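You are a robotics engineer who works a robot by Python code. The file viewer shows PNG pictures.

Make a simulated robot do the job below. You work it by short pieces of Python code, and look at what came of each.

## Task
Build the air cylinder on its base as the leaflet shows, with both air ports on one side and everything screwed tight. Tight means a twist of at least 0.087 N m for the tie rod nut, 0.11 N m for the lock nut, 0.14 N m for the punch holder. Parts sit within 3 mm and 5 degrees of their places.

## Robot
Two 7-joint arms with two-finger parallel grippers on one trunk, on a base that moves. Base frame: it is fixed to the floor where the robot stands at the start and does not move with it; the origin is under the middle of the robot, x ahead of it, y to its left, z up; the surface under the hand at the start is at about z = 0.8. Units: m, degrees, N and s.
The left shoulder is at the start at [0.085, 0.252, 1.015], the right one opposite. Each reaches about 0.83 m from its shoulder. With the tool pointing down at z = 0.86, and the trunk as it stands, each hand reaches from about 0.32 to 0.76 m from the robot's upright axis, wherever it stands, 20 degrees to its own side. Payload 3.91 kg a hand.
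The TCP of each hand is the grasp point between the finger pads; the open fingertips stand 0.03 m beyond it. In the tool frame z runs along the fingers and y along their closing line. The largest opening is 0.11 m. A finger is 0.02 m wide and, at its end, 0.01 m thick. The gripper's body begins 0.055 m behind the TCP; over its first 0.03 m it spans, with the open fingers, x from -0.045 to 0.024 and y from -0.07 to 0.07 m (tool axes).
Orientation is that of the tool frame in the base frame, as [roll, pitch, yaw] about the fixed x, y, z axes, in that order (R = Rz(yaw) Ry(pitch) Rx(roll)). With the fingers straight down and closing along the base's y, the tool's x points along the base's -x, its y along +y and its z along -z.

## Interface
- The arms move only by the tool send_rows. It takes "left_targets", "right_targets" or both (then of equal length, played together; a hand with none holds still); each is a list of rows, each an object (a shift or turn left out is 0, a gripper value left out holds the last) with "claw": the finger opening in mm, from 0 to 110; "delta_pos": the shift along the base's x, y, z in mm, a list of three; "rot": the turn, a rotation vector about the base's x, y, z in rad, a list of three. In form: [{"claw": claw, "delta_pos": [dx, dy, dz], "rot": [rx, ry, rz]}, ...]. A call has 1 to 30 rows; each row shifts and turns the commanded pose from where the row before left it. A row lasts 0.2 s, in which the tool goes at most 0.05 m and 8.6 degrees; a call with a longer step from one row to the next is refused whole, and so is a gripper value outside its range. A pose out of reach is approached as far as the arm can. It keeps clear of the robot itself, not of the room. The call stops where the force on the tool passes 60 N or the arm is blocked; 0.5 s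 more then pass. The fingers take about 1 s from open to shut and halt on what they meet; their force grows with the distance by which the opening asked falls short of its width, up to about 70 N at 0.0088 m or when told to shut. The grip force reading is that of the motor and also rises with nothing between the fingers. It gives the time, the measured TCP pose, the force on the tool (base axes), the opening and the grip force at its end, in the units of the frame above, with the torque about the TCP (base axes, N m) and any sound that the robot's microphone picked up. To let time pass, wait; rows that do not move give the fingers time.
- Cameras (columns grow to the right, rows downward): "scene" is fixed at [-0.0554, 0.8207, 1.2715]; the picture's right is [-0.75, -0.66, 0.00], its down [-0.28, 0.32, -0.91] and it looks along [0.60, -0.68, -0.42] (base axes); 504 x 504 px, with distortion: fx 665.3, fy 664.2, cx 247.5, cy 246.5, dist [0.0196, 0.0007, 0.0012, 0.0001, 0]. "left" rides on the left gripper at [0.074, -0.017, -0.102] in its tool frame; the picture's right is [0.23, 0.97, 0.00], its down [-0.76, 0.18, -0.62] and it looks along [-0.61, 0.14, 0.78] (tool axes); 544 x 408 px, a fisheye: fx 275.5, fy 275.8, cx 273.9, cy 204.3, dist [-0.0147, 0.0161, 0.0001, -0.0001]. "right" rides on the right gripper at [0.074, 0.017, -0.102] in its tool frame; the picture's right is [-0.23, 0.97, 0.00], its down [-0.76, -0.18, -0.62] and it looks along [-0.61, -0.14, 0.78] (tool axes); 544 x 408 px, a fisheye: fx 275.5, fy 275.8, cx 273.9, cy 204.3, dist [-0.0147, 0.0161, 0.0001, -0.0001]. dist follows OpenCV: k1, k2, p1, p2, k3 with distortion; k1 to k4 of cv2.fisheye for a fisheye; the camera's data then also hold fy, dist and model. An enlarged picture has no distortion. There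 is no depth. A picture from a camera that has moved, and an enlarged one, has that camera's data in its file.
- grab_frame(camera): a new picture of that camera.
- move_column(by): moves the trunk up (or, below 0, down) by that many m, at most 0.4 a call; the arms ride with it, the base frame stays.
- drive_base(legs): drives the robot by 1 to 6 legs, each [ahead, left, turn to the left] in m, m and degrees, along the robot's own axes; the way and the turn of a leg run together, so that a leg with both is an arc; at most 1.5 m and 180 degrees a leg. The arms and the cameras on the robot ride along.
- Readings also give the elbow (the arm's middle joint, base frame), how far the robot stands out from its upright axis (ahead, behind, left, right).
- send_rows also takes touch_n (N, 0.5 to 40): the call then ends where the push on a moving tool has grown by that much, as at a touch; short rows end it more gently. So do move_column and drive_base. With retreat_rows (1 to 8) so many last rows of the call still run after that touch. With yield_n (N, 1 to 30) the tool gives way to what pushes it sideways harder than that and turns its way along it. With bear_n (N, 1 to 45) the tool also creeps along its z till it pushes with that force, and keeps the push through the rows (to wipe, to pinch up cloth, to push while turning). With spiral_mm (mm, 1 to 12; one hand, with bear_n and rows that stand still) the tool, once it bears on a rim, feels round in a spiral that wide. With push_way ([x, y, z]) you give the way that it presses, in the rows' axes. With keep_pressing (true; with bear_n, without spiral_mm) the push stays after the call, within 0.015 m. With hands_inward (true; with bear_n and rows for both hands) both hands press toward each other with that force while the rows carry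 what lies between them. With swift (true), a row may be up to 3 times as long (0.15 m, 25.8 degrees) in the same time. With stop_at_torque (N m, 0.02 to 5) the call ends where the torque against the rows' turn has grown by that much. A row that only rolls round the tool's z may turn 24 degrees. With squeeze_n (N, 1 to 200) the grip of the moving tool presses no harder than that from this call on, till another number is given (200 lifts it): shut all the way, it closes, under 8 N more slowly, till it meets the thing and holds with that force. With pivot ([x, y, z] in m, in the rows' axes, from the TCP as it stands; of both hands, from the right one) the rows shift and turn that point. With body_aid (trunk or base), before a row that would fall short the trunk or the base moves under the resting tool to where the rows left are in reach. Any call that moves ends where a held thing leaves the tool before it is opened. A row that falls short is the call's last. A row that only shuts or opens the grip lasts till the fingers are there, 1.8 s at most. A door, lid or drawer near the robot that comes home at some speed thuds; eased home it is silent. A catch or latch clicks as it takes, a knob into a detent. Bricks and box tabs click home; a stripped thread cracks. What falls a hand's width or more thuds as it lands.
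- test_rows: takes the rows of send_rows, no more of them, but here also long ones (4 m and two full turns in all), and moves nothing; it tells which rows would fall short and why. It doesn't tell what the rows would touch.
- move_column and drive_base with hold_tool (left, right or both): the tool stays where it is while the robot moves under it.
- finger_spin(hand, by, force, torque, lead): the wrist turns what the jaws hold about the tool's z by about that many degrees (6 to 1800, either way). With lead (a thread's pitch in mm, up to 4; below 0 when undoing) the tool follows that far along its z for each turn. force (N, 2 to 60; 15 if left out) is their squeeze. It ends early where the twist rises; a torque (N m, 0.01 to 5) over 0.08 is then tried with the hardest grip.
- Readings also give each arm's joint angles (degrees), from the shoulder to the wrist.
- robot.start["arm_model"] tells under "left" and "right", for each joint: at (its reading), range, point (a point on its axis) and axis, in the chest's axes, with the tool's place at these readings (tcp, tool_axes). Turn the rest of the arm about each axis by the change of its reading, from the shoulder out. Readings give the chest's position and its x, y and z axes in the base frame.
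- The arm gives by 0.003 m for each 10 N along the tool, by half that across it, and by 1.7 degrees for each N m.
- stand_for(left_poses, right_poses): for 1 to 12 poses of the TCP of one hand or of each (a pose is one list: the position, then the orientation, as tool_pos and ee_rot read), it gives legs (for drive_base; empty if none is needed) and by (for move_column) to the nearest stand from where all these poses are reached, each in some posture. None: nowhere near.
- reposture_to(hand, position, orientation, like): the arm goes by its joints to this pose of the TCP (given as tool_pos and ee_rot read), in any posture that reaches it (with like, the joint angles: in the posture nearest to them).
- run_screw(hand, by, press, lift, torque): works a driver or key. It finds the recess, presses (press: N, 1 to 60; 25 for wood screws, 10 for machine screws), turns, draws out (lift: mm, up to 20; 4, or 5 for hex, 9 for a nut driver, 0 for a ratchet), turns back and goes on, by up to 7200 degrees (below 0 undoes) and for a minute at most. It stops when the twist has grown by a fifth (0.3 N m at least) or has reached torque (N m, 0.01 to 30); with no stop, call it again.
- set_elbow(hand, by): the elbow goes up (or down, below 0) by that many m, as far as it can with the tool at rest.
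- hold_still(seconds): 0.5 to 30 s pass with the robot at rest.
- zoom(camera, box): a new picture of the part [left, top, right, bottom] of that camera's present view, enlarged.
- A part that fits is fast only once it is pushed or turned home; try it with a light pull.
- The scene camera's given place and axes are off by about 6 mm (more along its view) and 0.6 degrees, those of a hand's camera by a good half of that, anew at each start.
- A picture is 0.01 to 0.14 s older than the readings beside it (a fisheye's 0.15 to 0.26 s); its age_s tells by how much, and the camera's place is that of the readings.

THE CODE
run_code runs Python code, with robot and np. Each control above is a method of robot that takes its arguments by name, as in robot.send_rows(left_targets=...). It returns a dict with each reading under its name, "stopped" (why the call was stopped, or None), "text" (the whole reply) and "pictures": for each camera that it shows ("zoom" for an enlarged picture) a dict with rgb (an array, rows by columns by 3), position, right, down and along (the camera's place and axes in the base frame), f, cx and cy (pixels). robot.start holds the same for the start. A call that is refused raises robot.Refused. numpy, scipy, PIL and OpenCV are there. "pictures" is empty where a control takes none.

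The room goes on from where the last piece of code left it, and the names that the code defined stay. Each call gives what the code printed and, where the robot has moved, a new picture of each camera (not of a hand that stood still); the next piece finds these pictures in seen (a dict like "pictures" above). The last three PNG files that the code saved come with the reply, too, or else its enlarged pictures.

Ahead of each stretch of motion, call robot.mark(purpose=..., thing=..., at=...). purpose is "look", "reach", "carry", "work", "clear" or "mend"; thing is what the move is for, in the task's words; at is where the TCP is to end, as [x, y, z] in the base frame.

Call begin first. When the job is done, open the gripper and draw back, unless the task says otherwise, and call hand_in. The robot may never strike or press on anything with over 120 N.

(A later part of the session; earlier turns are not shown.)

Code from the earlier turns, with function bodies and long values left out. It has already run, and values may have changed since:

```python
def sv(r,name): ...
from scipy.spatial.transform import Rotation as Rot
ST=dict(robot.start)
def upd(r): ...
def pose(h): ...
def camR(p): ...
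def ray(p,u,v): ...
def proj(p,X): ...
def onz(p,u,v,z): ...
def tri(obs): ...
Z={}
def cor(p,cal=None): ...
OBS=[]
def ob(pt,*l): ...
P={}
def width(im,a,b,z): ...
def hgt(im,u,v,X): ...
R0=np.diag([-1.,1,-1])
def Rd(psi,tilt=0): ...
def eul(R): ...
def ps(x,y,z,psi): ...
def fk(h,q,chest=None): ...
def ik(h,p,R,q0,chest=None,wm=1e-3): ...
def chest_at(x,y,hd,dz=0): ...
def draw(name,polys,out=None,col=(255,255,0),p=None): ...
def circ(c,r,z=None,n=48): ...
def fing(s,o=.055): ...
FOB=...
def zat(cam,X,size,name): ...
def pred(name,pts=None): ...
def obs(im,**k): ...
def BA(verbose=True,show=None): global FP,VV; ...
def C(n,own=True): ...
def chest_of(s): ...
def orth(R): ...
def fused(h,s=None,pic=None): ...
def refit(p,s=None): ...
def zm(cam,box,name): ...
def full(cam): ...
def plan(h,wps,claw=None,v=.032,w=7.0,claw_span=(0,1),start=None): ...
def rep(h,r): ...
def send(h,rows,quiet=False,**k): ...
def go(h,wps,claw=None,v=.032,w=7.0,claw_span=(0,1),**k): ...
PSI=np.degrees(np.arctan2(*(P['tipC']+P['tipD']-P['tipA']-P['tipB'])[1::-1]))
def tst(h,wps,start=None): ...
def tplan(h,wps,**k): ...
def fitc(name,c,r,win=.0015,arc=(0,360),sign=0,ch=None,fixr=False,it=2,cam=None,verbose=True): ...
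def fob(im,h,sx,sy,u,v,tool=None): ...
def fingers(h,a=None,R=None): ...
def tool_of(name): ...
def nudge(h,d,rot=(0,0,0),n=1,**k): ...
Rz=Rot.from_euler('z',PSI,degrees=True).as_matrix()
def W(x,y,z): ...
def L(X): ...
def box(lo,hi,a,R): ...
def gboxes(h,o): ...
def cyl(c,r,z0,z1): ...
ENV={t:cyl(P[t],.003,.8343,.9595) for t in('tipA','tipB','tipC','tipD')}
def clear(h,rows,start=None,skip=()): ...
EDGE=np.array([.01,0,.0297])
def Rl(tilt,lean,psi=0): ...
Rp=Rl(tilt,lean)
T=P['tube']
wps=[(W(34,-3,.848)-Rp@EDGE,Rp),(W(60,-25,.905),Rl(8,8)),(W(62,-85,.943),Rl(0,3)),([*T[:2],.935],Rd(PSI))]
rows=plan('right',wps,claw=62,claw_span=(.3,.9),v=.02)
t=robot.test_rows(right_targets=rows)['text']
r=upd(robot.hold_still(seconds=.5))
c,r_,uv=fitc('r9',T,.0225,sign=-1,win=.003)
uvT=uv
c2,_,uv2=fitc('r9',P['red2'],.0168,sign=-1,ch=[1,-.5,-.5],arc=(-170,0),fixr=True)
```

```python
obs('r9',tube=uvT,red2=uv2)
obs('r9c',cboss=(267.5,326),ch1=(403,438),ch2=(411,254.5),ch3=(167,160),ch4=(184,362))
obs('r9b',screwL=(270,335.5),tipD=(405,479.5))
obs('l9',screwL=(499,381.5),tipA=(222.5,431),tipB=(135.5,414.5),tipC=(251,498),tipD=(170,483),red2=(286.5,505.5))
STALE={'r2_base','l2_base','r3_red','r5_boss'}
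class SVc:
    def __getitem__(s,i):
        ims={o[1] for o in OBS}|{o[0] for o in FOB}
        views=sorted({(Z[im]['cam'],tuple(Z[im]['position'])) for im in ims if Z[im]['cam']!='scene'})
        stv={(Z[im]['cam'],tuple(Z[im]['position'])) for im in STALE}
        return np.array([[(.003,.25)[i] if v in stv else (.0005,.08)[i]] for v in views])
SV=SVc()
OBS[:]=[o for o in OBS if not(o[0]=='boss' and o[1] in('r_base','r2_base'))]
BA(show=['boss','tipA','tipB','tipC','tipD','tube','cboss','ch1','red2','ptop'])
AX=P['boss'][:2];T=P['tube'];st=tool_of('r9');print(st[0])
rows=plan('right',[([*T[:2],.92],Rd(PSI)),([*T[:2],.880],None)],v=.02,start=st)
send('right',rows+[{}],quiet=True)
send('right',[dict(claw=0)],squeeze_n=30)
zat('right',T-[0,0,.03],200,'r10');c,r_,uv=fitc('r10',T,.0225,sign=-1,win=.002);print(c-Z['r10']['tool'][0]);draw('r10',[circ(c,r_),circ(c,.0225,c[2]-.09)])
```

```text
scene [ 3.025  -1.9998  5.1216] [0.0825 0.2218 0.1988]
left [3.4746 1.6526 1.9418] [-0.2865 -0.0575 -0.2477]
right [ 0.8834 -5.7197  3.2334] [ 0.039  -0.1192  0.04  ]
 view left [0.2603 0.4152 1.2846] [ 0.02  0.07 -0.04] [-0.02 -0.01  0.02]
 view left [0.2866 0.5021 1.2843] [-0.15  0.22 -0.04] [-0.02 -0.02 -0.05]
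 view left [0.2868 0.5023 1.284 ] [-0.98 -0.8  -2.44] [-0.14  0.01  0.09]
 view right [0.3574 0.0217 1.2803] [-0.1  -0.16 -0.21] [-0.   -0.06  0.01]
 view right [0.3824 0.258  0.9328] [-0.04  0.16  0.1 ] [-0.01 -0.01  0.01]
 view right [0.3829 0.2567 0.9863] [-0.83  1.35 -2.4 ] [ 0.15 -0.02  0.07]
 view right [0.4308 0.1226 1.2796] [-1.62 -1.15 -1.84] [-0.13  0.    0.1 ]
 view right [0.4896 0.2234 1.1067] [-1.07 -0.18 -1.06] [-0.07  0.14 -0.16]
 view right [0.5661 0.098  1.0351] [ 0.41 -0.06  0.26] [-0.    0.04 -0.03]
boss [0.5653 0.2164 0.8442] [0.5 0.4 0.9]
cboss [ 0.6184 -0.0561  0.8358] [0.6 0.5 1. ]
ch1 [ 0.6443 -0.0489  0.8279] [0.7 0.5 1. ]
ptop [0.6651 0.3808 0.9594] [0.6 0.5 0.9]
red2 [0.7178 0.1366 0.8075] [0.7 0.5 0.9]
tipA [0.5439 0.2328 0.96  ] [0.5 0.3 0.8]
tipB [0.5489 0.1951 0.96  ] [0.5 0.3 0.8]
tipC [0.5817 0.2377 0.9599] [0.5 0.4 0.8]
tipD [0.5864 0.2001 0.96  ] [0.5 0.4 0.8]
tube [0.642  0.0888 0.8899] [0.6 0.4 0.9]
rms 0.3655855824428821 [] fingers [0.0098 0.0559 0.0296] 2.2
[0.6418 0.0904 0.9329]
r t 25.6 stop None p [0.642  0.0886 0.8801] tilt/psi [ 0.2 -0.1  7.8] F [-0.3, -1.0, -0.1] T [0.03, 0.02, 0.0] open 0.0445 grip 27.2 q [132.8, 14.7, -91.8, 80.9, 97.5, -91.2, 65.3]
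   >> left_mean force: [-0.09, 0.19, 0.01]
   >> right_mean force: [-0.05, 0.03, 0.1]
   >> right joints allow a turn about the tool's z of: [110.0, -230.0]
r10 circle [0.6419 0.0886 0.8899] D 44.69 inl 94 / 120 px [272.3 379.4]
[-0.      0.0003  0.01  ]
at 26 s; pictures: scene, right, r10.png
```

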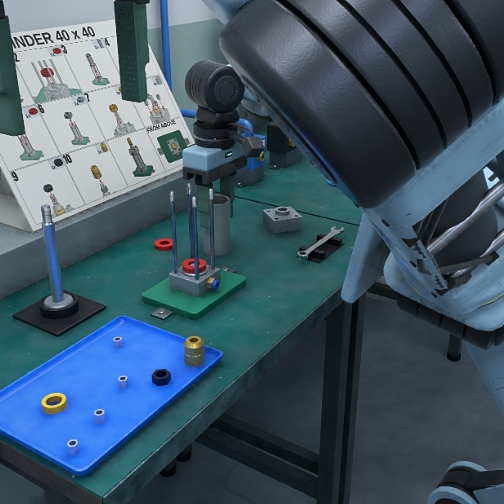

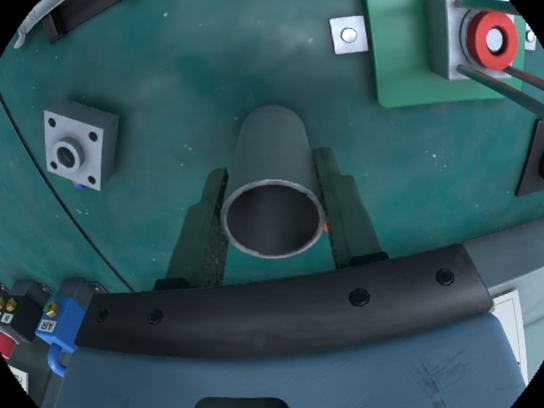

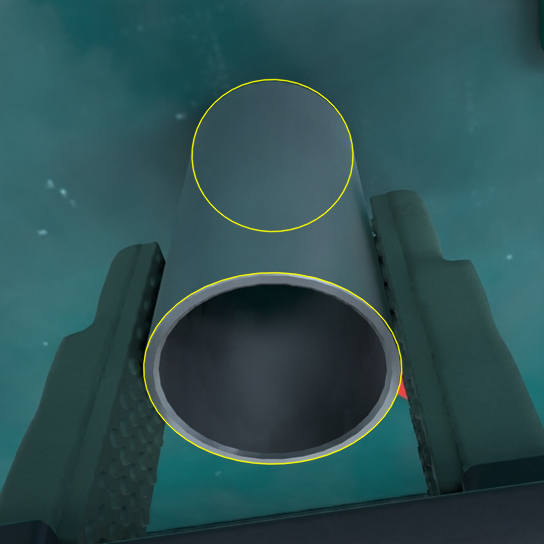

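```python
O=np.r_[AX,0]
def go(h,wps,claw=None,v=.03,w=7.0,claw_span=(0,1),start=None,settle=2,**k):
    rows=plan(h,wps,claw,v,w,claw_span,start)+[{}]*settle
    t=robot.test_rows(**{h+'_targets':rows[:30]})['text']
    if 'every row is in reach' not in t: raise RuntimeError(t)
    return send(h,rows,**k)
def rep(h,r):
    a,R=fused(h); e=Rot.from_matrix(R@R0.T).as_euler('xyz',degrees=True)
    print(h[0],'t',r.get('time'),'stop',r['stopped'],'p',a,'loc',L(a)[:2].round(1),'tilt/psi',e.round(1),'F',r.get(h+'_mean force',r[h+'_contact_force']),'T',r[h+'_ft_torque'],'open',r[h+'_opening'],'grip',r[h+'_grip_force'],'q',r[h+'_joint angles'])
    std=('time','left_','right_','trunk travel','robot x','stands out','chest','right joints allow','left joints allow')
    for l in r['text'].split('\n'):
        if not l.startswith(std): print('   >>',l)
robot.mark(purpose='carry',thing='cylinder tube',at=[*AX,.915])
go('right',[([.638,.092,.95],Rd(PSI)),([.615,.13,1.04],None),([.585,.185,1.06],None),([*AX,1.048],None)],v=.028)
zat('right',[*AX,.96],110,'r11');pred('r11')
a,R=Z['r11']['tool'];cb,_,_=fitc('r11',a+R@[0,0,.08],.0225,arc=(115,260),fixr=True,win=.002);draw('r11',[circ(cb,.0225)]+[[P[t]] for t in('tipA','tipB')]);print(L(cb))
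zat('scene',[*AX,.975],84,'s11');draw('s11',[circ(AX,.0225,cb[2])])
```

```text
r t 28.7 stop None p [0.5659 0.2167 1.0491] loc [0.7 0.3] tilt/psi [-0.5 -0.   7.3] F [-0.08, 0.26, -0.71] T [0.0, 0.0, -0.02] open 0.0445 grip 27.2 q [148.9, -9.4, -82.8, 57.2, 108.6, -105.4, 70.2]
r11 {'boss': (278.9, 91.0), 'tipA': (370.1, 143.7), 'tipB': (122.3, 203.5), 'tipC': (412.4, 375.3), 'tipD': (191.6, 420.6)}
r11 circle [0.5666 0.216  0.9687] D 45.0 inl 103 / 120 px [271.5 324.8]
[ 1.2433 -0.5744  0.9687]
at 29 s; pictures: scene, right, r11.png, s11.png
```

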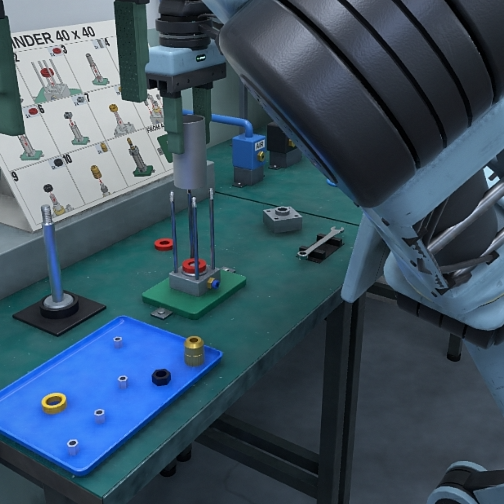

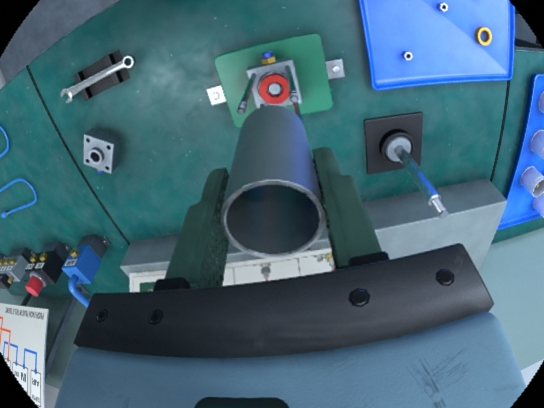

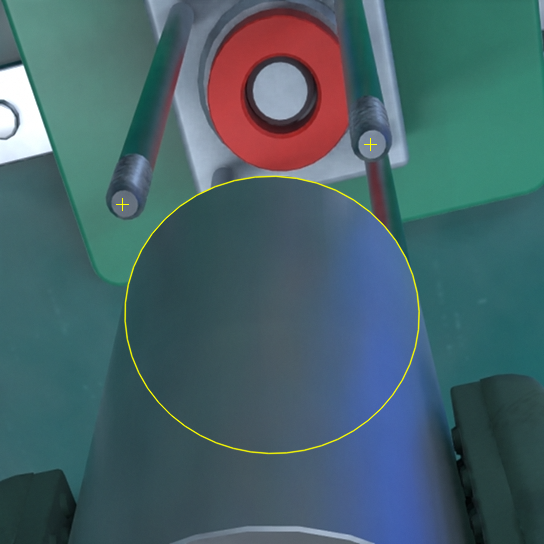

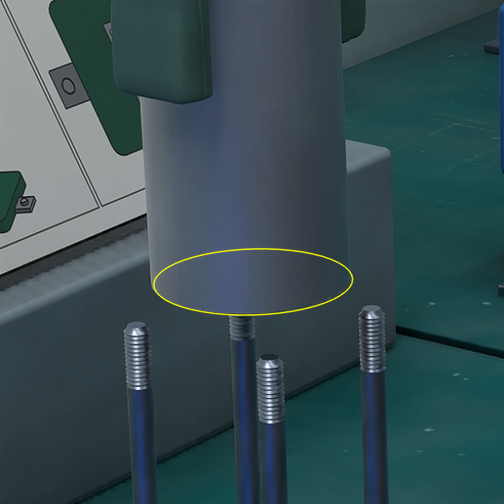

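```python
rows=[dict(delta_pos=[-1.1,0,-3],rot=[np.radians(.6),0,0])]+[dict(delta_pos=[0,0,-5])]*24
r=send('right',rows+[{}],touch_n=5)
zat('right',[*AX,.845],110,'r11')
a,R=Z['r11']['tool'];cb,_,_=fitc('r11',a+R@[0,0,.08],.0225,arc=(150,225),fixr=True,win=.002);draw('r11',[circ(cb,.0225),circ(AX,.0181,.8393)]);print(L(cb))
zat('scene',[*AX,.86],84,'s11');draw('s11',[circ(AX,.0225,cb[2])])
```

```text
r t 34.0 stop None p [0.5655 0.2153 0.9269] loc [ 0.  -1.1] tilt/psi [ 0.3 -0.2  7.3] F [1.0, 0.4, -0.2] T [0.0, 0.02, 0.03] open 0.0445 grip 27.3 q [138.6, -4.6, -89.9, 72.1, 103.2, -92.9, 76.7]
r11 circle [0.566  0.2159 0.846 ] D 45.0 inl 56 / 120 px [269.3 297.3]
[ 0.6547 -0.5698  0.846 ]
at 34 s; pictures: scene, right, r11.png, s11.png
```

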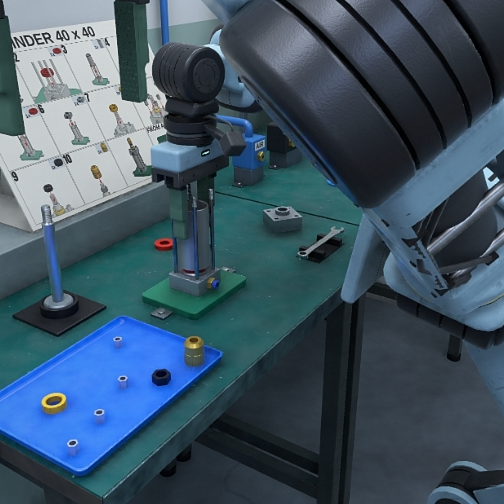

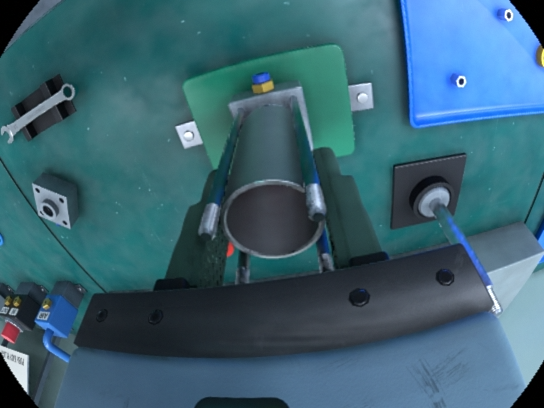

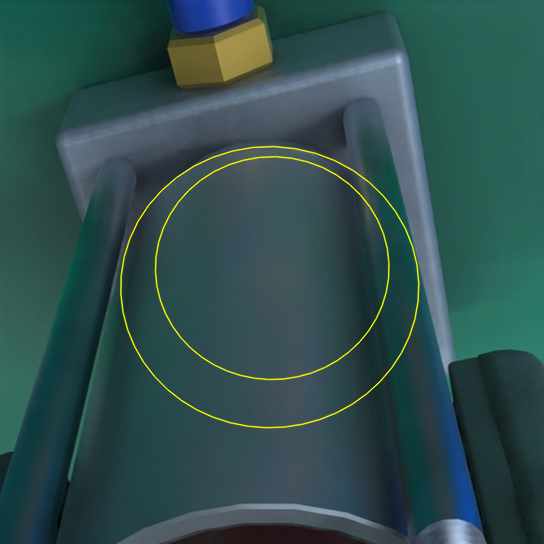

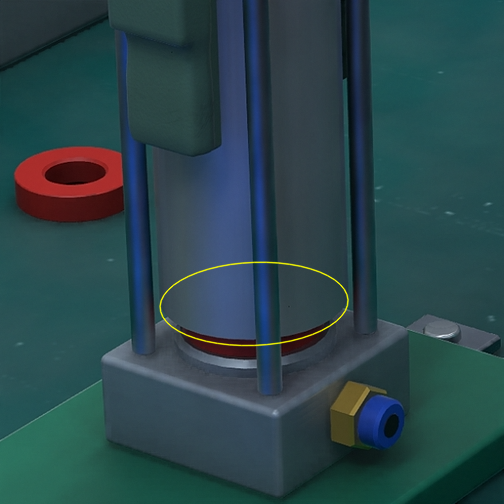

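```python
robot.mark(purpose='work',thing='cylinder tube',at=[*AX,.915])
rows=[dict(delta_pos=[-.3,.4,-3])]+[dict(delta_pos=[0,0,-1.5])]*10
r=send('right',rows,touch_n=12)
zat('scene',[*AX,.86],84,'s11');draw('s11',[circ(AX,.0225,.8352)])
```

```text
r t 36.8 stop stopped in row 11 (right hand): the force on the tool changed by as much as was asked; the commanded pose now lies on the row's line, as far along as the tool got p [0.5641 0.2173 0.9159] loc [-1.1  1. ] tilt/psi [ 0.2 -0.2  7.3] F [-0.5, 0.5, 0.5] T [-0.01, -0.01, -0.06] open 0.0445 grip 27.5 q [137.5, -4.7, -90.2, 72.6, 102.2, -92.3, 77.2]
   >> stopped in row 11 (right hand): the force on the tool changed by as much as was asked; the commanded pose now lies on the row's line, as far along as the tool got
at 37 s; pictures: scene, right, s11.png
```

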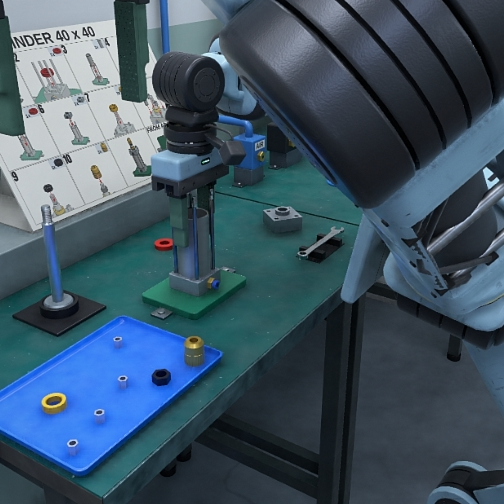

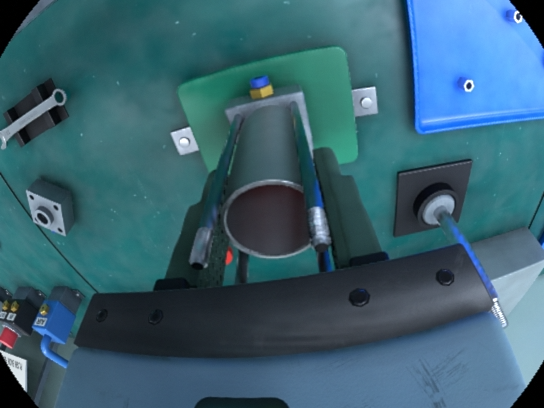

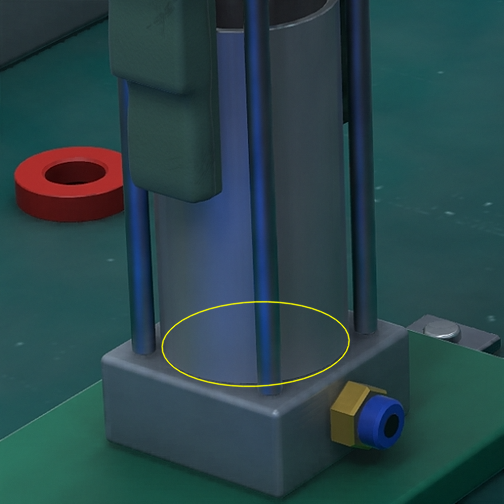

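```python
r=send('right',[dict(delta_pos=[0,0,1.5]),{},{}])
r=send('right',[dict(delta_pos=[0,0,-2])]*6,touch_n=25)
```

```text
r t 37.4 stop None p [0.5633 0.2167 0.9173] loc [-1.9  0.5] tilt/psi [ 0.3 -0.2  7.4] F [1.06, 0.47, -0.97] T [0.03, -0.05, 0.0] open 0.0445 grip 27.3 q [137.6, -4.6, -90.1, 72.8, 102.3, -92.4, 77.2]
r t 38.9 stop None p [0.5652 0.2176 0.9136] loc [0.  1.2] tilt/psi [ 0.1 -0.4  7.1] F [0.8, 0.4, 16.8] T [-0.19, -0.04, -0.07] open 0.0447 grip 28.0 q [137.2, -4.6, -90.3, 72.8, 101.7, -92.2, 77.4]
at 39 s; pictures: scene
```

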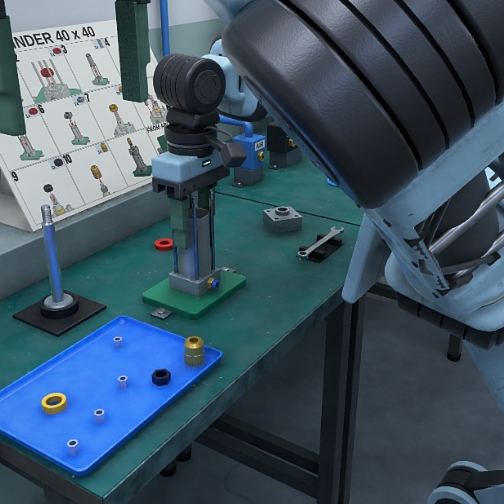

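```python
robot.mark(purpose='clear',thing='cylinder tube',at=[*AX,1.0])
ENV.update({t:cyl(P[t],.003,.8352,.960) for t in('tipA','tipB','tipC','tipD')});ENV['tube']=cyl(AX,.0225,.835,.9255)
send('right',[dict(delta_pos=[0,0,6]),dict(claw=54)])
D2=P['red2']
for lean in(0,4,8):
    Rg=Rz@Rot.from_euler('x',lean,degrees=True).as_matrix()@Rd(90)
    wps=[([*AX,.97],Rd(PSI)),(W(3,-4,1.003),None),(W(45,-55,1.003),Rd(PSI+25)),(W(100,-100,.94),Rd(PSI+70)),(np.r_[D2[:2],.8035]-Rg[:,2]*.065,Rg)]
    rows=plan('right',wps,v=.025,w=7.5)
    print(lean,len(rows),robot.test_rows(right_targets=rows+[dict(delta_pos=list(Rg[:,2]*37))])['text'][:150],clear('right',rows))
```

```text
r t 39.7 stop None p [0.5646 0.2154 0.9118] loc [-0.8 -0.9] tilt/psi [ 0.6 -0.2  7.1] F [0.1, -0.6, -0.3] T [0.0, 0.03, -0.01] open 0.0532 grip 0.1 q [136.8, -4.2, -90.2, 73.3, 101.6, -91.8, 77.5]
0 19 every row is in reach {'tipA': (6.7, 'fing2', 0), 'tipB': (7.7, 'fing2', 1), 'tipC': (7.3, 'fing', 4), 'tipD': (8.2, 'fing2', 2), 'tube': (3.3, 'fing2', 0)}
4 19 every row is in reach {'tipA': (6.7, 'fing2', 0), 'tipB': (7.7, 'fing2', 1), 'tipC': (7.3, 'fing', 4), 'tipD': (8.2, 'fing2', 2), 'tube': (3.3, 'fing2', 0)}
8 19 every row is in reach {'tipA': (6.7, 'fing2', 0), 'tipB': (7.7, 'fing2', 1), 'tipC': (7.3, 'fing', 4), 'tipD': (8.2, 'fing2', 2), 'tube': (3.3, 'fing2', 0)}
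at 40 s; pictures: scene, right
```

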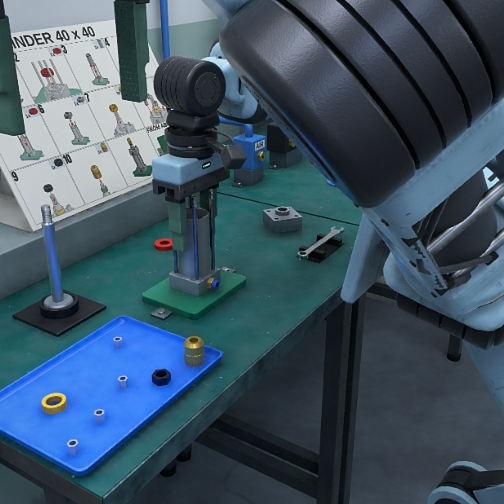

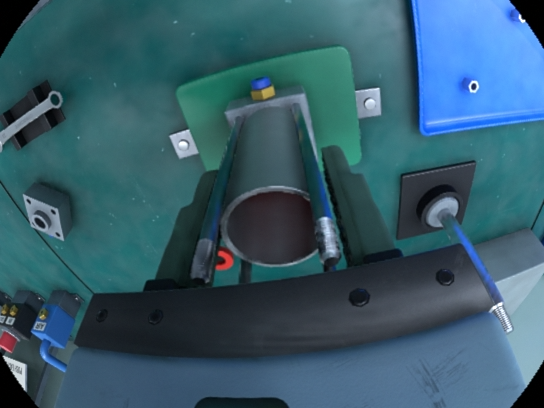

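```python
Rg=Rd(PSI+90)
robot.mark(purpose='reach',thing='second red bumper ring',at=[*D2[:2],.833])
go('right',[([*AX,.97],Rd(PSI)),(W(3,-4,1.003),None),(W(45,-55,1.003),Rd(PSI+25)),(W(100,-100,.94),Rd(PSI+70)),([*D2[:2],.868],Rg)],v=.025,w=7.5)
zat('right',D2,110,'r12');pred('r12');c,r_,uv=fitc('r12',D2,.0169,sign=-1,ch=[1,0,0],win=.002);draw('r12',[circ(c,r_)]);print(c-Z['r12']['tool'][0])
zat('scene',[*AX,.9],130,'s12');draw('s12',[circ(AX,.0225,.9255),circ(AX,.0225,.8355)])
```

```text
r t 43.9 stop None p [0.7177 0.1379 0.8674] loc [140.9 -97.6] tilt/psi [ 0.1  0.1 97.5] F [0.04, -0.08, -0.01] T [0.02, 0.0, 0.0] open 0.0532 grip 0.0 q [129.0, -3.3, -89.2, 43.9, 92.4, -93.5, -43.4]
r12 {'red2': (270.5, 286.6)}
r12 circle [0.7178 0.1367 0.8075] D 33.75 inl 116 / 120 px [270.9 287.1]
[ 0.     -0.0006 -0.0595]
at 44 s; pictures: scene, right, r12.png, s12.png
```

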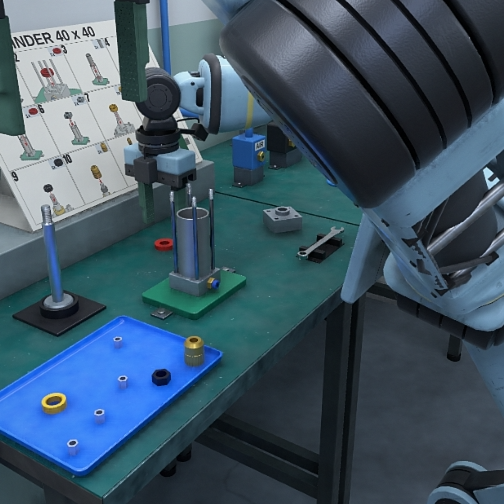

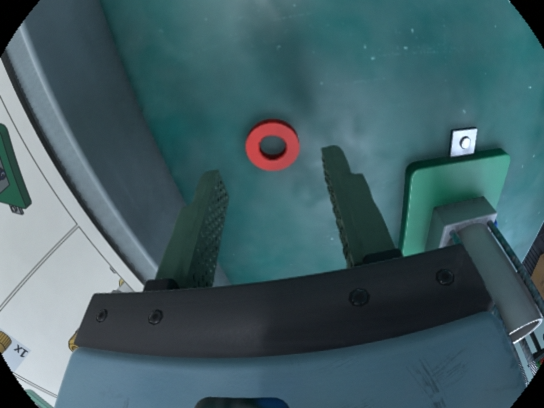

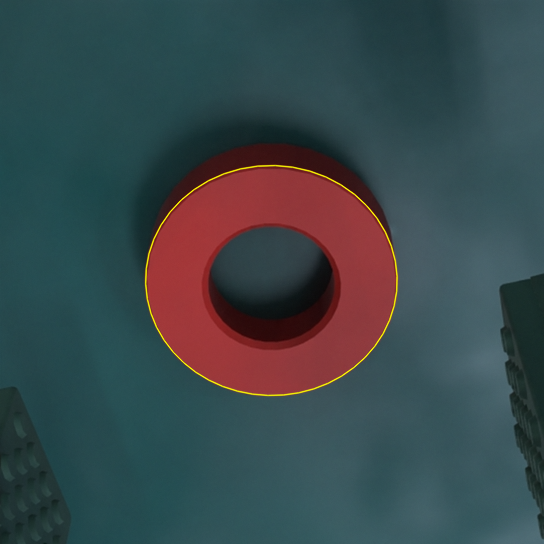

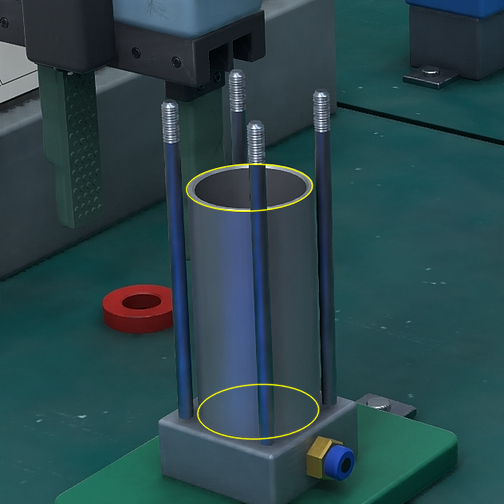

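```python
obs('r12',red2=uv)
go('right',[([*c[:2],.8315],Rg)],v=.02,start=Z['r12']['tool'],settle=1,quiet=True)
send('right',[dict(claw=0)],squeeze_n=15)
robot.mark(purpose='carry',thing='second red bumper ring',at=list(W(25,-165,1.05)))
go('right',[([D2[0]-.005,D2[1]-.005,.87],None),(W(25,-165,1.05),Rg)])
zat('right',[*AX,.92],90,'r13');pred('r13')
ch=chest_of(ST)
q,e=ik('left',np.array([.665,.381,1.0]),Rd(PSI),np.array([145,40,-95,75,110,-95,40.]),ch);print(q,e)
print(tplan('left',[([.6,.41,1.04],Rd(PSI)),([.665,.381,1.0],None),([.665,.381,.94],None),([.665,.381,.97],None),([.62,.3,1.1],None),([*AX,1.11],None),([*AX,.99],None)],v=.045))
```

```text
r t 47.0 stop None p [0.7174 0.137  0.8325] loc [140.6 -98.4] tilt/psi [-0.3 -0.1 97.5] F [0.05, -0.14, -0.13] T [-0.01, -0.02, 0.0] open 0.0329 grip 17.5 q [125.6, -2.2, -89.7, 46.2, 90.2, -90.4, -42.2]
r t 49.7 stop None p [0.6112 0.0564 1.0506] loc [  24.8 -164.6] tilt/psi [-0.1  0.1 97.5] F [0.05, 0.29, 0.02] T [0.01, -0.05, 0.01] open 0.0329 grip 16.6 q [147.0, 17.0, -82.6, 79.2, 108.8, -107.0, -24.2]
r13 {'boss': (210.6, 37.4), 'n1': (293.0, 376.5), 'n2': (489.9, 455.9), 'screwL': (227.9, 158.4), 'tipA': (394.7, 458.1), 'tipB': (382.8, 330.6), 'tipC': (200.1, 484.4), 'tipD': (174.0, 362.0)}
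[ 151.029    31.4696 -105.0695   68.1527  110.8381  -97.395    35.6481] 9.414779832645853e-06
(25, 'left hand would fall short: row 11, 15, 16, 17, 18, 19, 20 (row 11: joint 2 at its end (1 is at the shoulder); short by 0.004 m and 0.0 degrees; another posture of the arm reaches the last pose; with body_aid the robot looks for a place from which the rows are in reach)')
at 50 s; pictures: scene, right, r13.png
```

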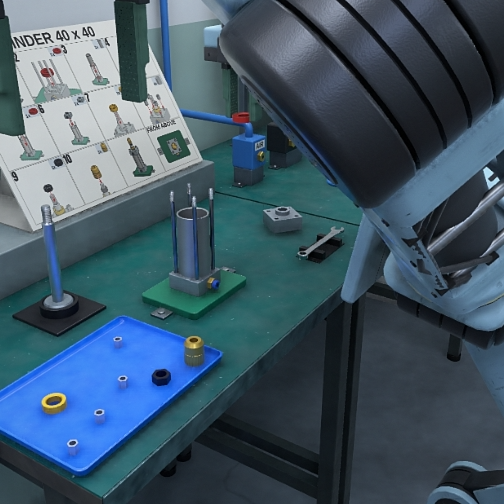

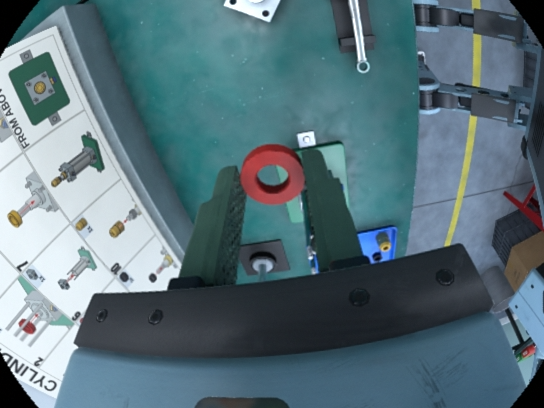

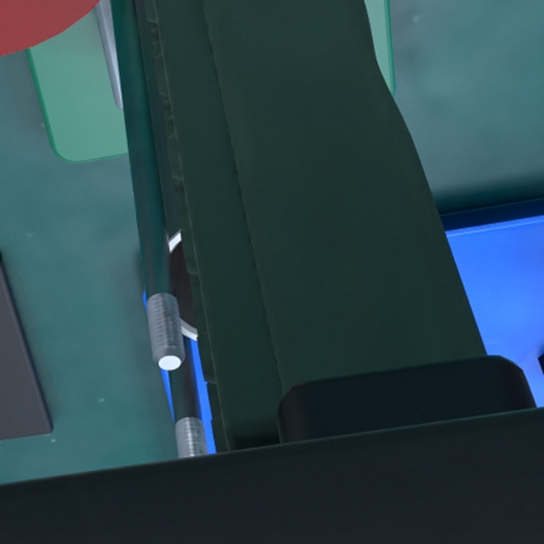

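```python
PT=P['ptop']
q1,e=ik('left',np.array([*PT[:2],1.03]),Rd(PSI),np.array([150,32,-95,68,110,-100,36.]),ch);print(q1,e)
q0=np.array(ST['left_joint angles'])
for t in np.linspace(0,1,11):
    a,R,pts=fk('left',q0+(q1-q0)*t);print(a.round(3),R[:,2].round(2),pts[3].round(2))
zm('right',[0,190,130,340],'r_leaf');
```

```text
[ 153.5728   29.6244 -105.2841   64.2918  112.5145 -100.2637   33.9131] 1.674217767069822e-05
[0.358 0.529 1.183] [-0. -0. -1.] [0.09 0.57 1.23]
[0.346 0.589 1.15 ] [ 0.09 -0.18 -0.98] [0.07 0.6  1.18]
[0.352 0.629 1.102] [ 0.16 -0.35 -0.92] [0.07 0.63 1.12]
[0.378 0.645 1.048] [ 0.18 -0.49 -0.85] [0.09 0.65 1.06]
[0.422 0.634 1.001] [ 0.16 -0.59 -0.79] [0.13 0.65 1.02]
[0.476 0.602 0.969] [ 0.1  -0.65 -0.76] [0.18 0.65 1.  ]
[0.53  0.554 0.954] [ 0.02 -0.65 -0.76] [0.24 0.64 1.  ]
[0.578 0.499 0.954] [-0.05 -0.58 -0.81] [0.29 0.61 1.01]
[0.615 0.447 0.967] [-0.09 -0.45 -0.89] [0.34 0.58 1.05]
[0.644 0.406 0.991] [-0.07 -0.25 -0.97] [0.37 0.54 1.1 ]
[0.665 0.381 1.03 ] [ 0. -0. -1.] [0.38 0.49 1.15]
at 50 s; pictures: r_leaf.png
```

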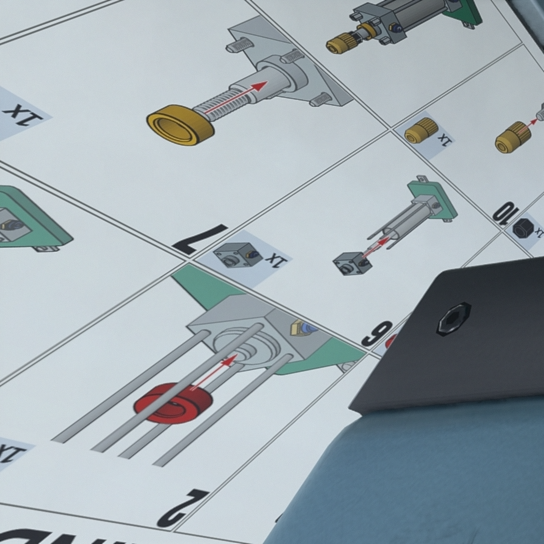

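```python
tgt=np.array([.62,.41,1.06])
q1,e=ik('left',tgt,Rd(PSI),np.array([150,36,-95,75,113,-100,36.]),ch);print(q1,e)
for t in np.linspace(0.4,1,7):
    a,R,pts=fk('left',q0+(q1-q0)*t);print(a.round(3),R[:,2].round(2),pts[3].round(2))
robot.mark(purpose='reach',thing='piston with its rod',at=[*PT[:2],.935])
try:
    r=upd(robot.reposture_to(hand='left',position=list(tgt),orientation=eul(Rd(PSI)),like=list(q1)));rep('left',r)
except robot.Refused as e: print('refused',e)
```

```text
[ 157.3311   37.9123 -102.2554   73.5706  112.2065 -104.8415   36.3726] 2.917058127110437e-05
[0.4   0.631 1.023] [ 0.16 -0.54 -0.83] [0.11 0.65 1.04]
[0.448 0.605 0.995] [ 0.11 -0.59 -0.8 ] [0.16 0.65 1.01]
[0.497 0.565 0.983] [ 0.04 -0.59 -0.81] [0.21 0.64 1.01]
[0.541 0.518 0.986] [-0.03 -0.53 -0.85] [0.26 0.63 1.03]
[0.577 0.472 1.001] [-0.06 -0.41 -0.91] [0.31 0.6  1.06]
[0.602 0.434 1.025] [-0.05 -0.23 -0.97] [0.34 0.57 1.11]
[0.62 0.41 1.06] [ 0. -0. -1.] [0.35 0.53 1.16]
l t 54.8 stop None p [0.6198 0.4102 1.0601] loc [ 79.1 185.1] tilt/psi [ 0.2 -0.1  7.3] F [-0.3, -0.2, -0.6] T [0.03, 0.01, 0.0] open 0.11 grip 0.1 q [154.4, 38.3, -97.0, 73.6, 109.1, -107.4, 37.2]
at 55 s; pictures: scene, left
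```

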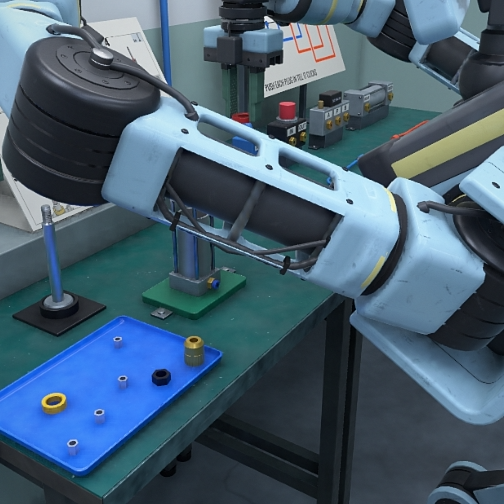

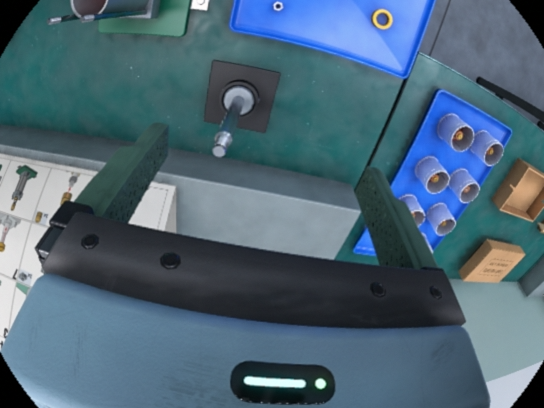

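```python
print(tplan('left',[([*PT[:2],1.0],Rd(PSI)),([*PT[:2],.92],None),([*PT[:2],.955],None),([.63,.32,1.06],None),([.59,.255,1.09],None),([*AX,1.09],None),([*AX,.96],None)],v=.04))
go('left',[([*PT[:2],1.0],Rd(PSI))],claw=36,v=.02)
zat('left',PT-[0,0,.04],130,'l14');pred('l14')
c,r_,uv=fitc('l14',PT,.005,win=.002);
zm('left',[0,160,170,300],'l_leaf')
```

```text
(17, 'every row is in reach')
l t 56.7 stop None p [0.665  0.381  0.9986] loc [120.2 150.3] tilt/psi [0.  0.  7.8] F [-0.05, 0.02, 0.06] T [-0.05, 0.0, 0.03] open 0.0358 grip 0.1 q [147.5, 32.1, -98.7, 68.2, 106.5, -100.3, 37.0]
l14 {'ptop': (271.0, 399.8)}
l14 circle [0.6655 0.3812 0.9594] D 10.02 inl 105 / 120 px [272.8 402.7]
at 57 s; pictures: scene, left, l14.png, l_leaf.png
```

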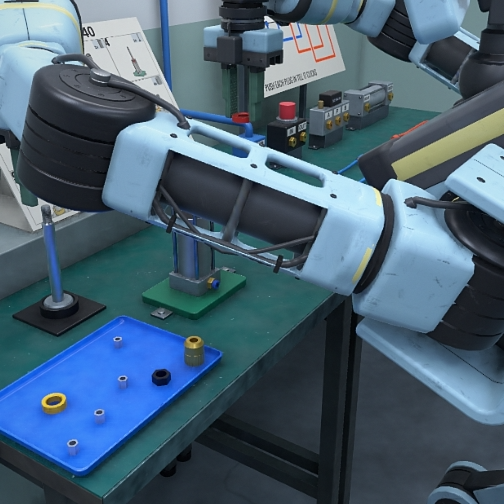

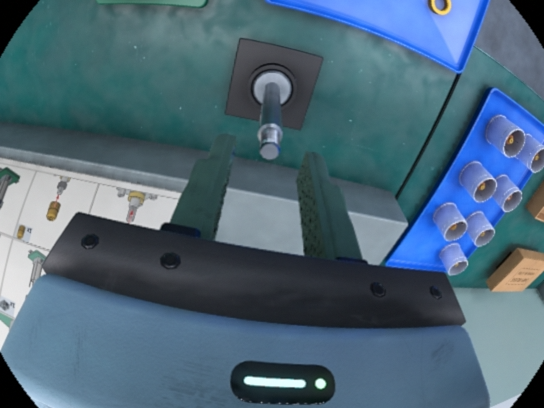

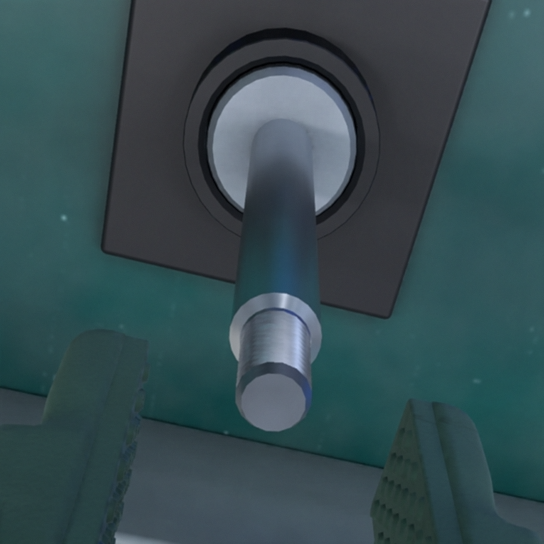

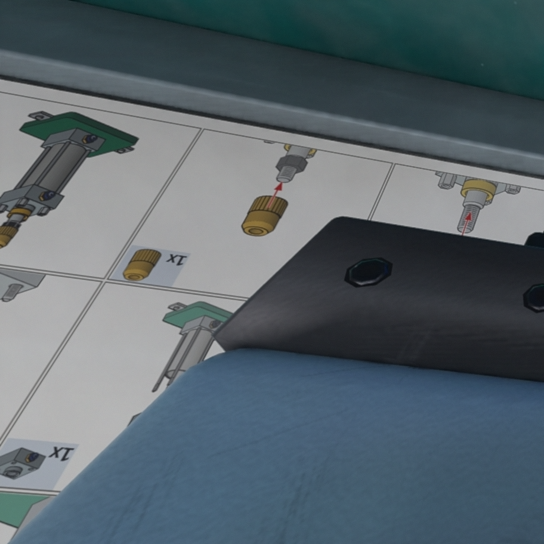

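```python
zm('scene',[95,20,179,104],'s_leaf4')
obs('l14',ptop=uv);fob('l14','left',1,-1,149,340);fob('l14','left',1,1,409.5,398);fob('l14','left',-1,1,370,513)
cp,rp,_=fitc('l14',[*PT[:2],.8195],.0197,sign=-1,win=.0015,arc=(60,300))
BA(show=['boss','ptop']);PT=P['ptop']
cp,rp,_=fitc('l14',[*PT[:2],.8195],.0197,sign=-1,win=.0015,arc=(60,300))
go('left',[([*PT[:2],.919],Rd(PSI))],v=.022,start=tool_of('l14'),settle=1,quiet=True)
send('left',[dict(claw=0)],squeeze_n=45)
zat('left',[*PT[:2],.85],130,'l15');cp,rp,_=fitc('l15',[*PT[:2],.8195],.0197,sign=-1,win=.0015,arc=(80,280));a,R=Z['l15']['tool'];print(R.T@(cp-a))
```

```text
l14 circle [0.6653 0.3812 0.8195] D 39.33 inl 117 / 120 px [281.2 148.5]
scene [ 3.0901 -1.9878  4.9215] [0.0841 0.2153 0.198 ]
left [3.495  1.6141 1.8722] [-0.2869 -0.0556 -0.2577]
right [ 0.8706 -5.7241  3.1447] [ 0.035  -0.1146  0.0383]
 view left [0.2603 0.4152 1.2846] [ 0.08  0.09 -0.07] [-0.02 -0.01  0.03]
 view left [0.2866 0.5021 1.2843] [-0.13  0.22 -0.03] [-0.02 -0.02 -0.05]
 view left [0.2868 0.5023 1.284 ] [-0.89 -0.76 -2.48] [-0.15  0.01  0.1 ]
 view left [0.5936 0.353  1.1004] [-0.12 -0.21 -0.04] [ 0.02 -0.01 -0.  ]
 view right [0.3574 0.0217 1.2803] [-0.1  -0.15 -0.21] [-0.   -0.05  0.01]
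 view right [0.3824 0.258  0.9328] [-0.02  0.16  0.09] [-0.01 -0.01  0.01]
 view right [0.3829 0.2567 0.9863] [-0.77  1.35 -2.37] [ 0.15 -0.01  0.07]
 view right [0.4308 0.1226 1.2796] [-1.58 -1.12 -1.85] [-0.13  0.    0.1 ]
 view right [0.4896 0.2234 1.1067] [-0.99 -0.16 -1.04] [-0.07  0.14 -0.16]
 view right [0.5661 0.098  1.0351] [ 0.47 -0.02  0.29] [-0.    0.04 -0.03]
 view right [0.7104 0.0615 0.9689] [-0.06  0.03  0.01] [-0. -0. -0.]
boss [0.5653 0.2165 0.8443] [0.3 0.3 0.9]
ptop [0.6651 0.381  0.9595] [0.4 0.4 0.9]
rms 0.3630483088136947 [] fingers [0.0098 0.056  0.0296] 4.7
l14 circle [0.665  0.3809 0.8195] D 39.32 inl 118 / 120 px [281.2 148.5]
l t 59.5 stop None p [0.6648 0.3816 0.9207] loc [120. 151.] tilt/psi [-0.  -0.1  7.1] F [-0.18, -0.21, 0.15] T [-0.01, -0.01, -0.02] open 0.0156 grip 42.7 q [141.4, 35.0, -101.0, 75.0, 103.3, -92.1, 39.2]
l15 circle [0.6655 0.3807 0.8195] D 39.56 inl 119 / 120 px [272.9 237.8]
[-0.0006 -0.0001  0.1018]
at 60 s; pictures: scene, left, s_leaf4.png, l15.png
```

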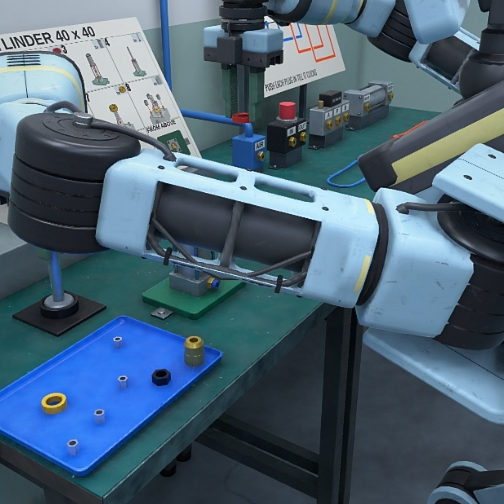

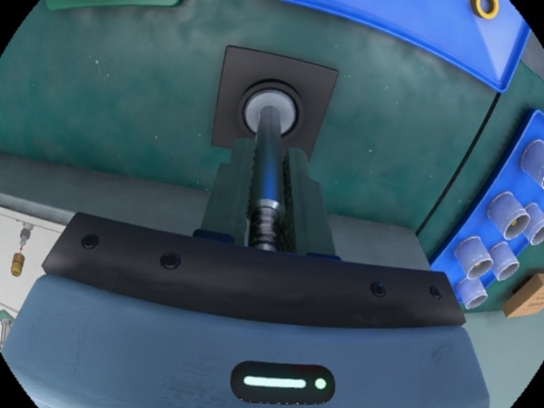

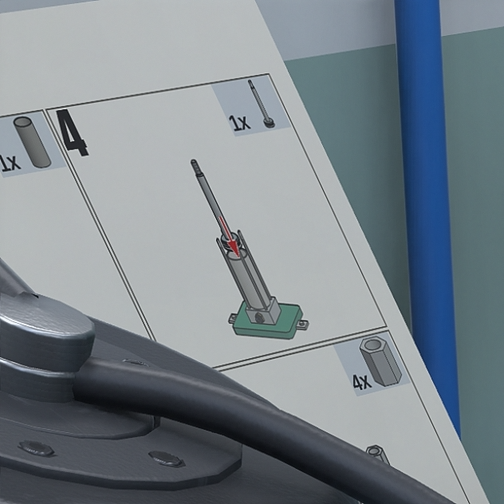

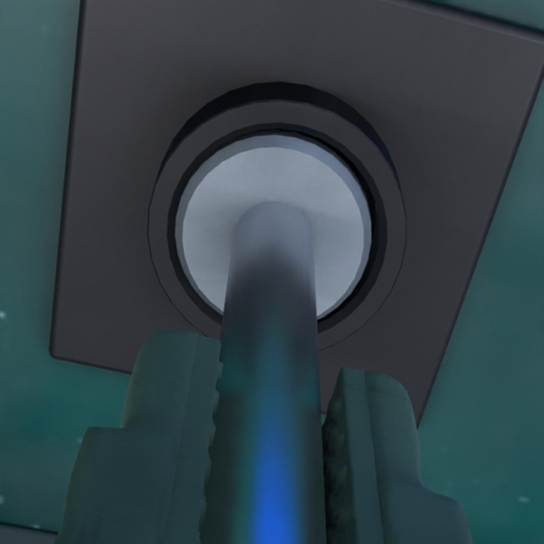

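```python
robot.mark(purpose='carry',thing='piston with its rod',at=[*AX,.964])
a,R=fused('left')
go('left',[([a[0],a[1],.965],Rd(PSI)),([.64,.335,1.05],None),([.6,.27,1.095],None),([*AX,1.092],None)],v=.025)
zat('left',[*AX,.95],100,'l16');pred('l16');a,R=Z['l16']['tool']
cp,rp,_=fitc('l16',a+R@[-.0006,0,.1018],.0197,sign=-1,win=.0015,arc=(80,280));print(R.T@(cp-a),L(cp))
ct,_,_=fitc('l16',[*AX,.9255],.02,sign=1,win=.0015,arc=(150,230),fixr=True);print(L(ct))
draw('l16',[circ(cp,rp),circ(ct,.02)])
```

```text
l t 62.8 stop None p [0.5667 0.2159 1.0916] loc [ 1.3 -0.6] tilt/psi [0.  0.  7.6] F [-0.32, 0.17, -2.42] T [0.01, 0.0, 0.04] open 0.0155 grip 42.5 q [158.6, 22.2, -91.6, 82.8, 120.1, -104.5, 64.7]
l16 {'boss': (276.8, 169.2), 'screwL': (535.6, 207.3), 'tipA': (402.2, 232.0), 'tipB': (190.8, 177.2), 'tipC': (345.0, 433.8), 'tipD': (154.2, 388.2)}
l16 circle [0.5663 0.2155 0.99  ] D 39.02 inl 93 / 120 px [263.3 375.4]
[ 0.0003 -0.0002  0.1018] [ 0.8801 -1.0333  0.99  ]
l16 circle [0.565  0.2161 0.9255] D 40.0 inl 116 / 120 px [272.9 257.4]
[-0.3979 -0.2972  0.9255]
at 63 s; pictures: scene, left, l16.png
```

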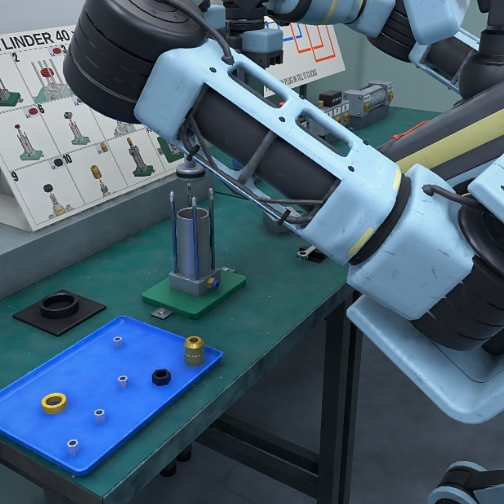

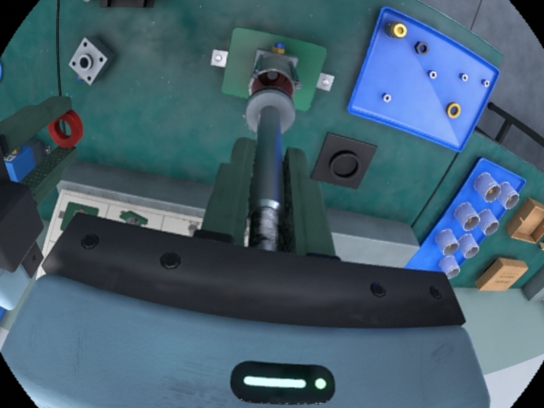

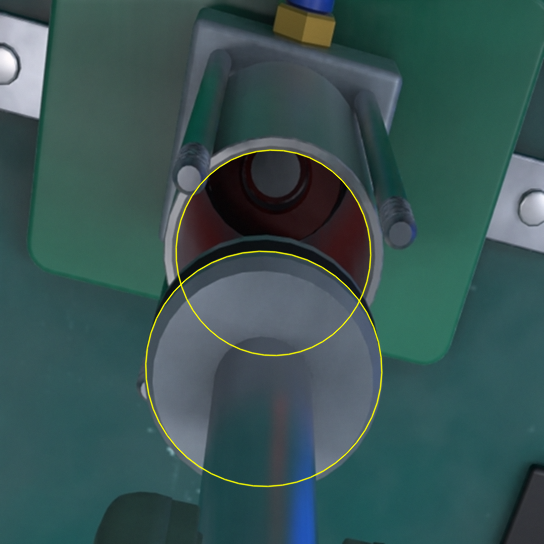

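```python
d=ct-cp
go('left',[(a+[d[0],d[1],-.012],R),(a+[d[0],d[1],-.043],R)],v=.015,start=(a,R))
zat('left',[*AX,.935],90,'l16');a,R=Z['l16']['tool']
cp,rp,_=fitc('l16',a+R@[0,0,.1018],.0197,sign=-1,win=.0012,arc=(140,235),fixr=True);print(R.T@(cp-a),L(cp))
ct,_,_=fitc('l16',[*AX,.9255],.0225,sign=-1,win=.0012,arc=(150,230),fixr=True);print(L(ct))
draw('l16',[circ(cp,rp),circ(ct,.0225)])
zat('scene',[*AX,.94],84,'s16');draw('s16',[circ(AX,.0197,cp[2]),circ(AX,.0225,.9255)])
```

```text
l t 64.3 stop None p [0.5644 0.2171 1.0478] loc [-0.8  0.8] tilt/psi [-0.   0.   7.6] F [-0.17, -0.27, -2.95] T [-0.02, 0.02, -0.04] open 0.0155 grip 42.4 q [155.5, 24.7, -93.4, 89.6, 117.9, -99.4, 67.2]
l16 circle [0.5644 0.2163 0.9462] D 39.4 inl 120 / 120 px [272.9 312.5]
[ 0.0001 -0.0003  0.1018] [-0.9549  0.0017  0.9462]
l16 circle [0.565  0.2167 0.9255] D 45.0 inl 88 / 120 px [276.  268.8]
[-0.3039  0.2968  0.9255]
at 64 s; pictures: scene, left, l16.png, s16.png
```

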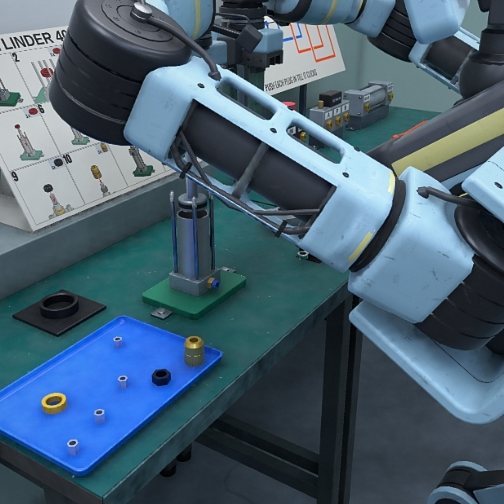

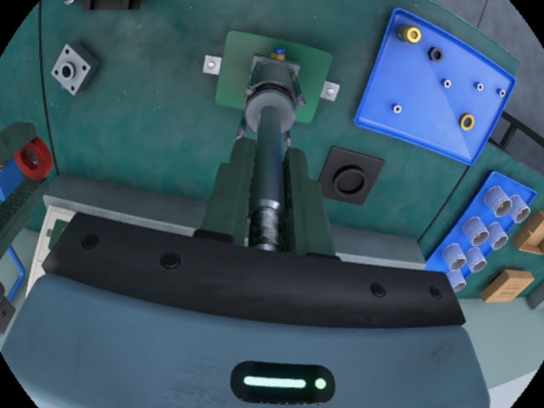

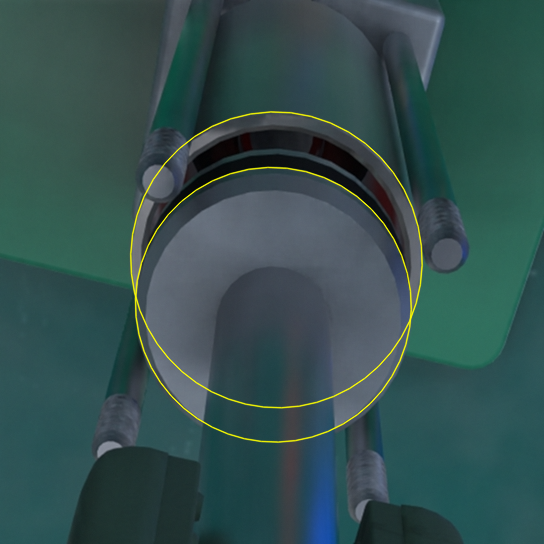

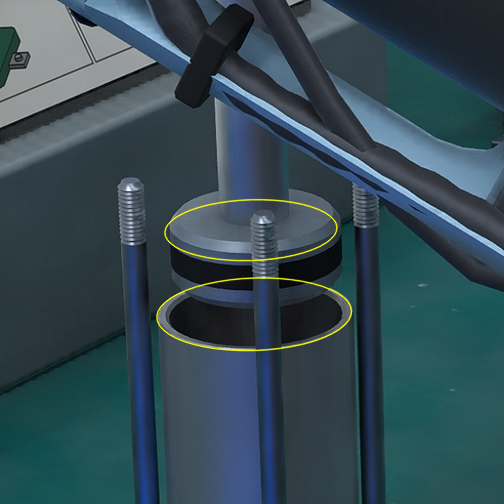

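```python
robot.mark(purpose='work',thing='piston with its rod',at=[*AX,.964])
rows=[dict(delta_pos=[.7,.4,-2.5])]+[dict(delta_pos=[0,0,-2.5])]*5+[dict(delta_pos=[0,0,-5])]*12+[dict(delta_pos=[0,0,-2])]*8
r=send('left',rows,touch_n=15)
zat('left',[*AX,.935],160,'l16');
```

```text
l t 69.8 stop None p [0.5642 0.2173 0.9627] loc [-1.  1.] tilt/psi [-0.  -0.   7.6] F [-0.4, 1.2, 7.8] T [0.11, 0.02, -0.02] open 0.0155 grip 41.8 q [148.6, 27.1, -97.3, 98.2, 111.3, -90.8, 70.6]
at 70 s; pictures: scene, left, l16.png
```

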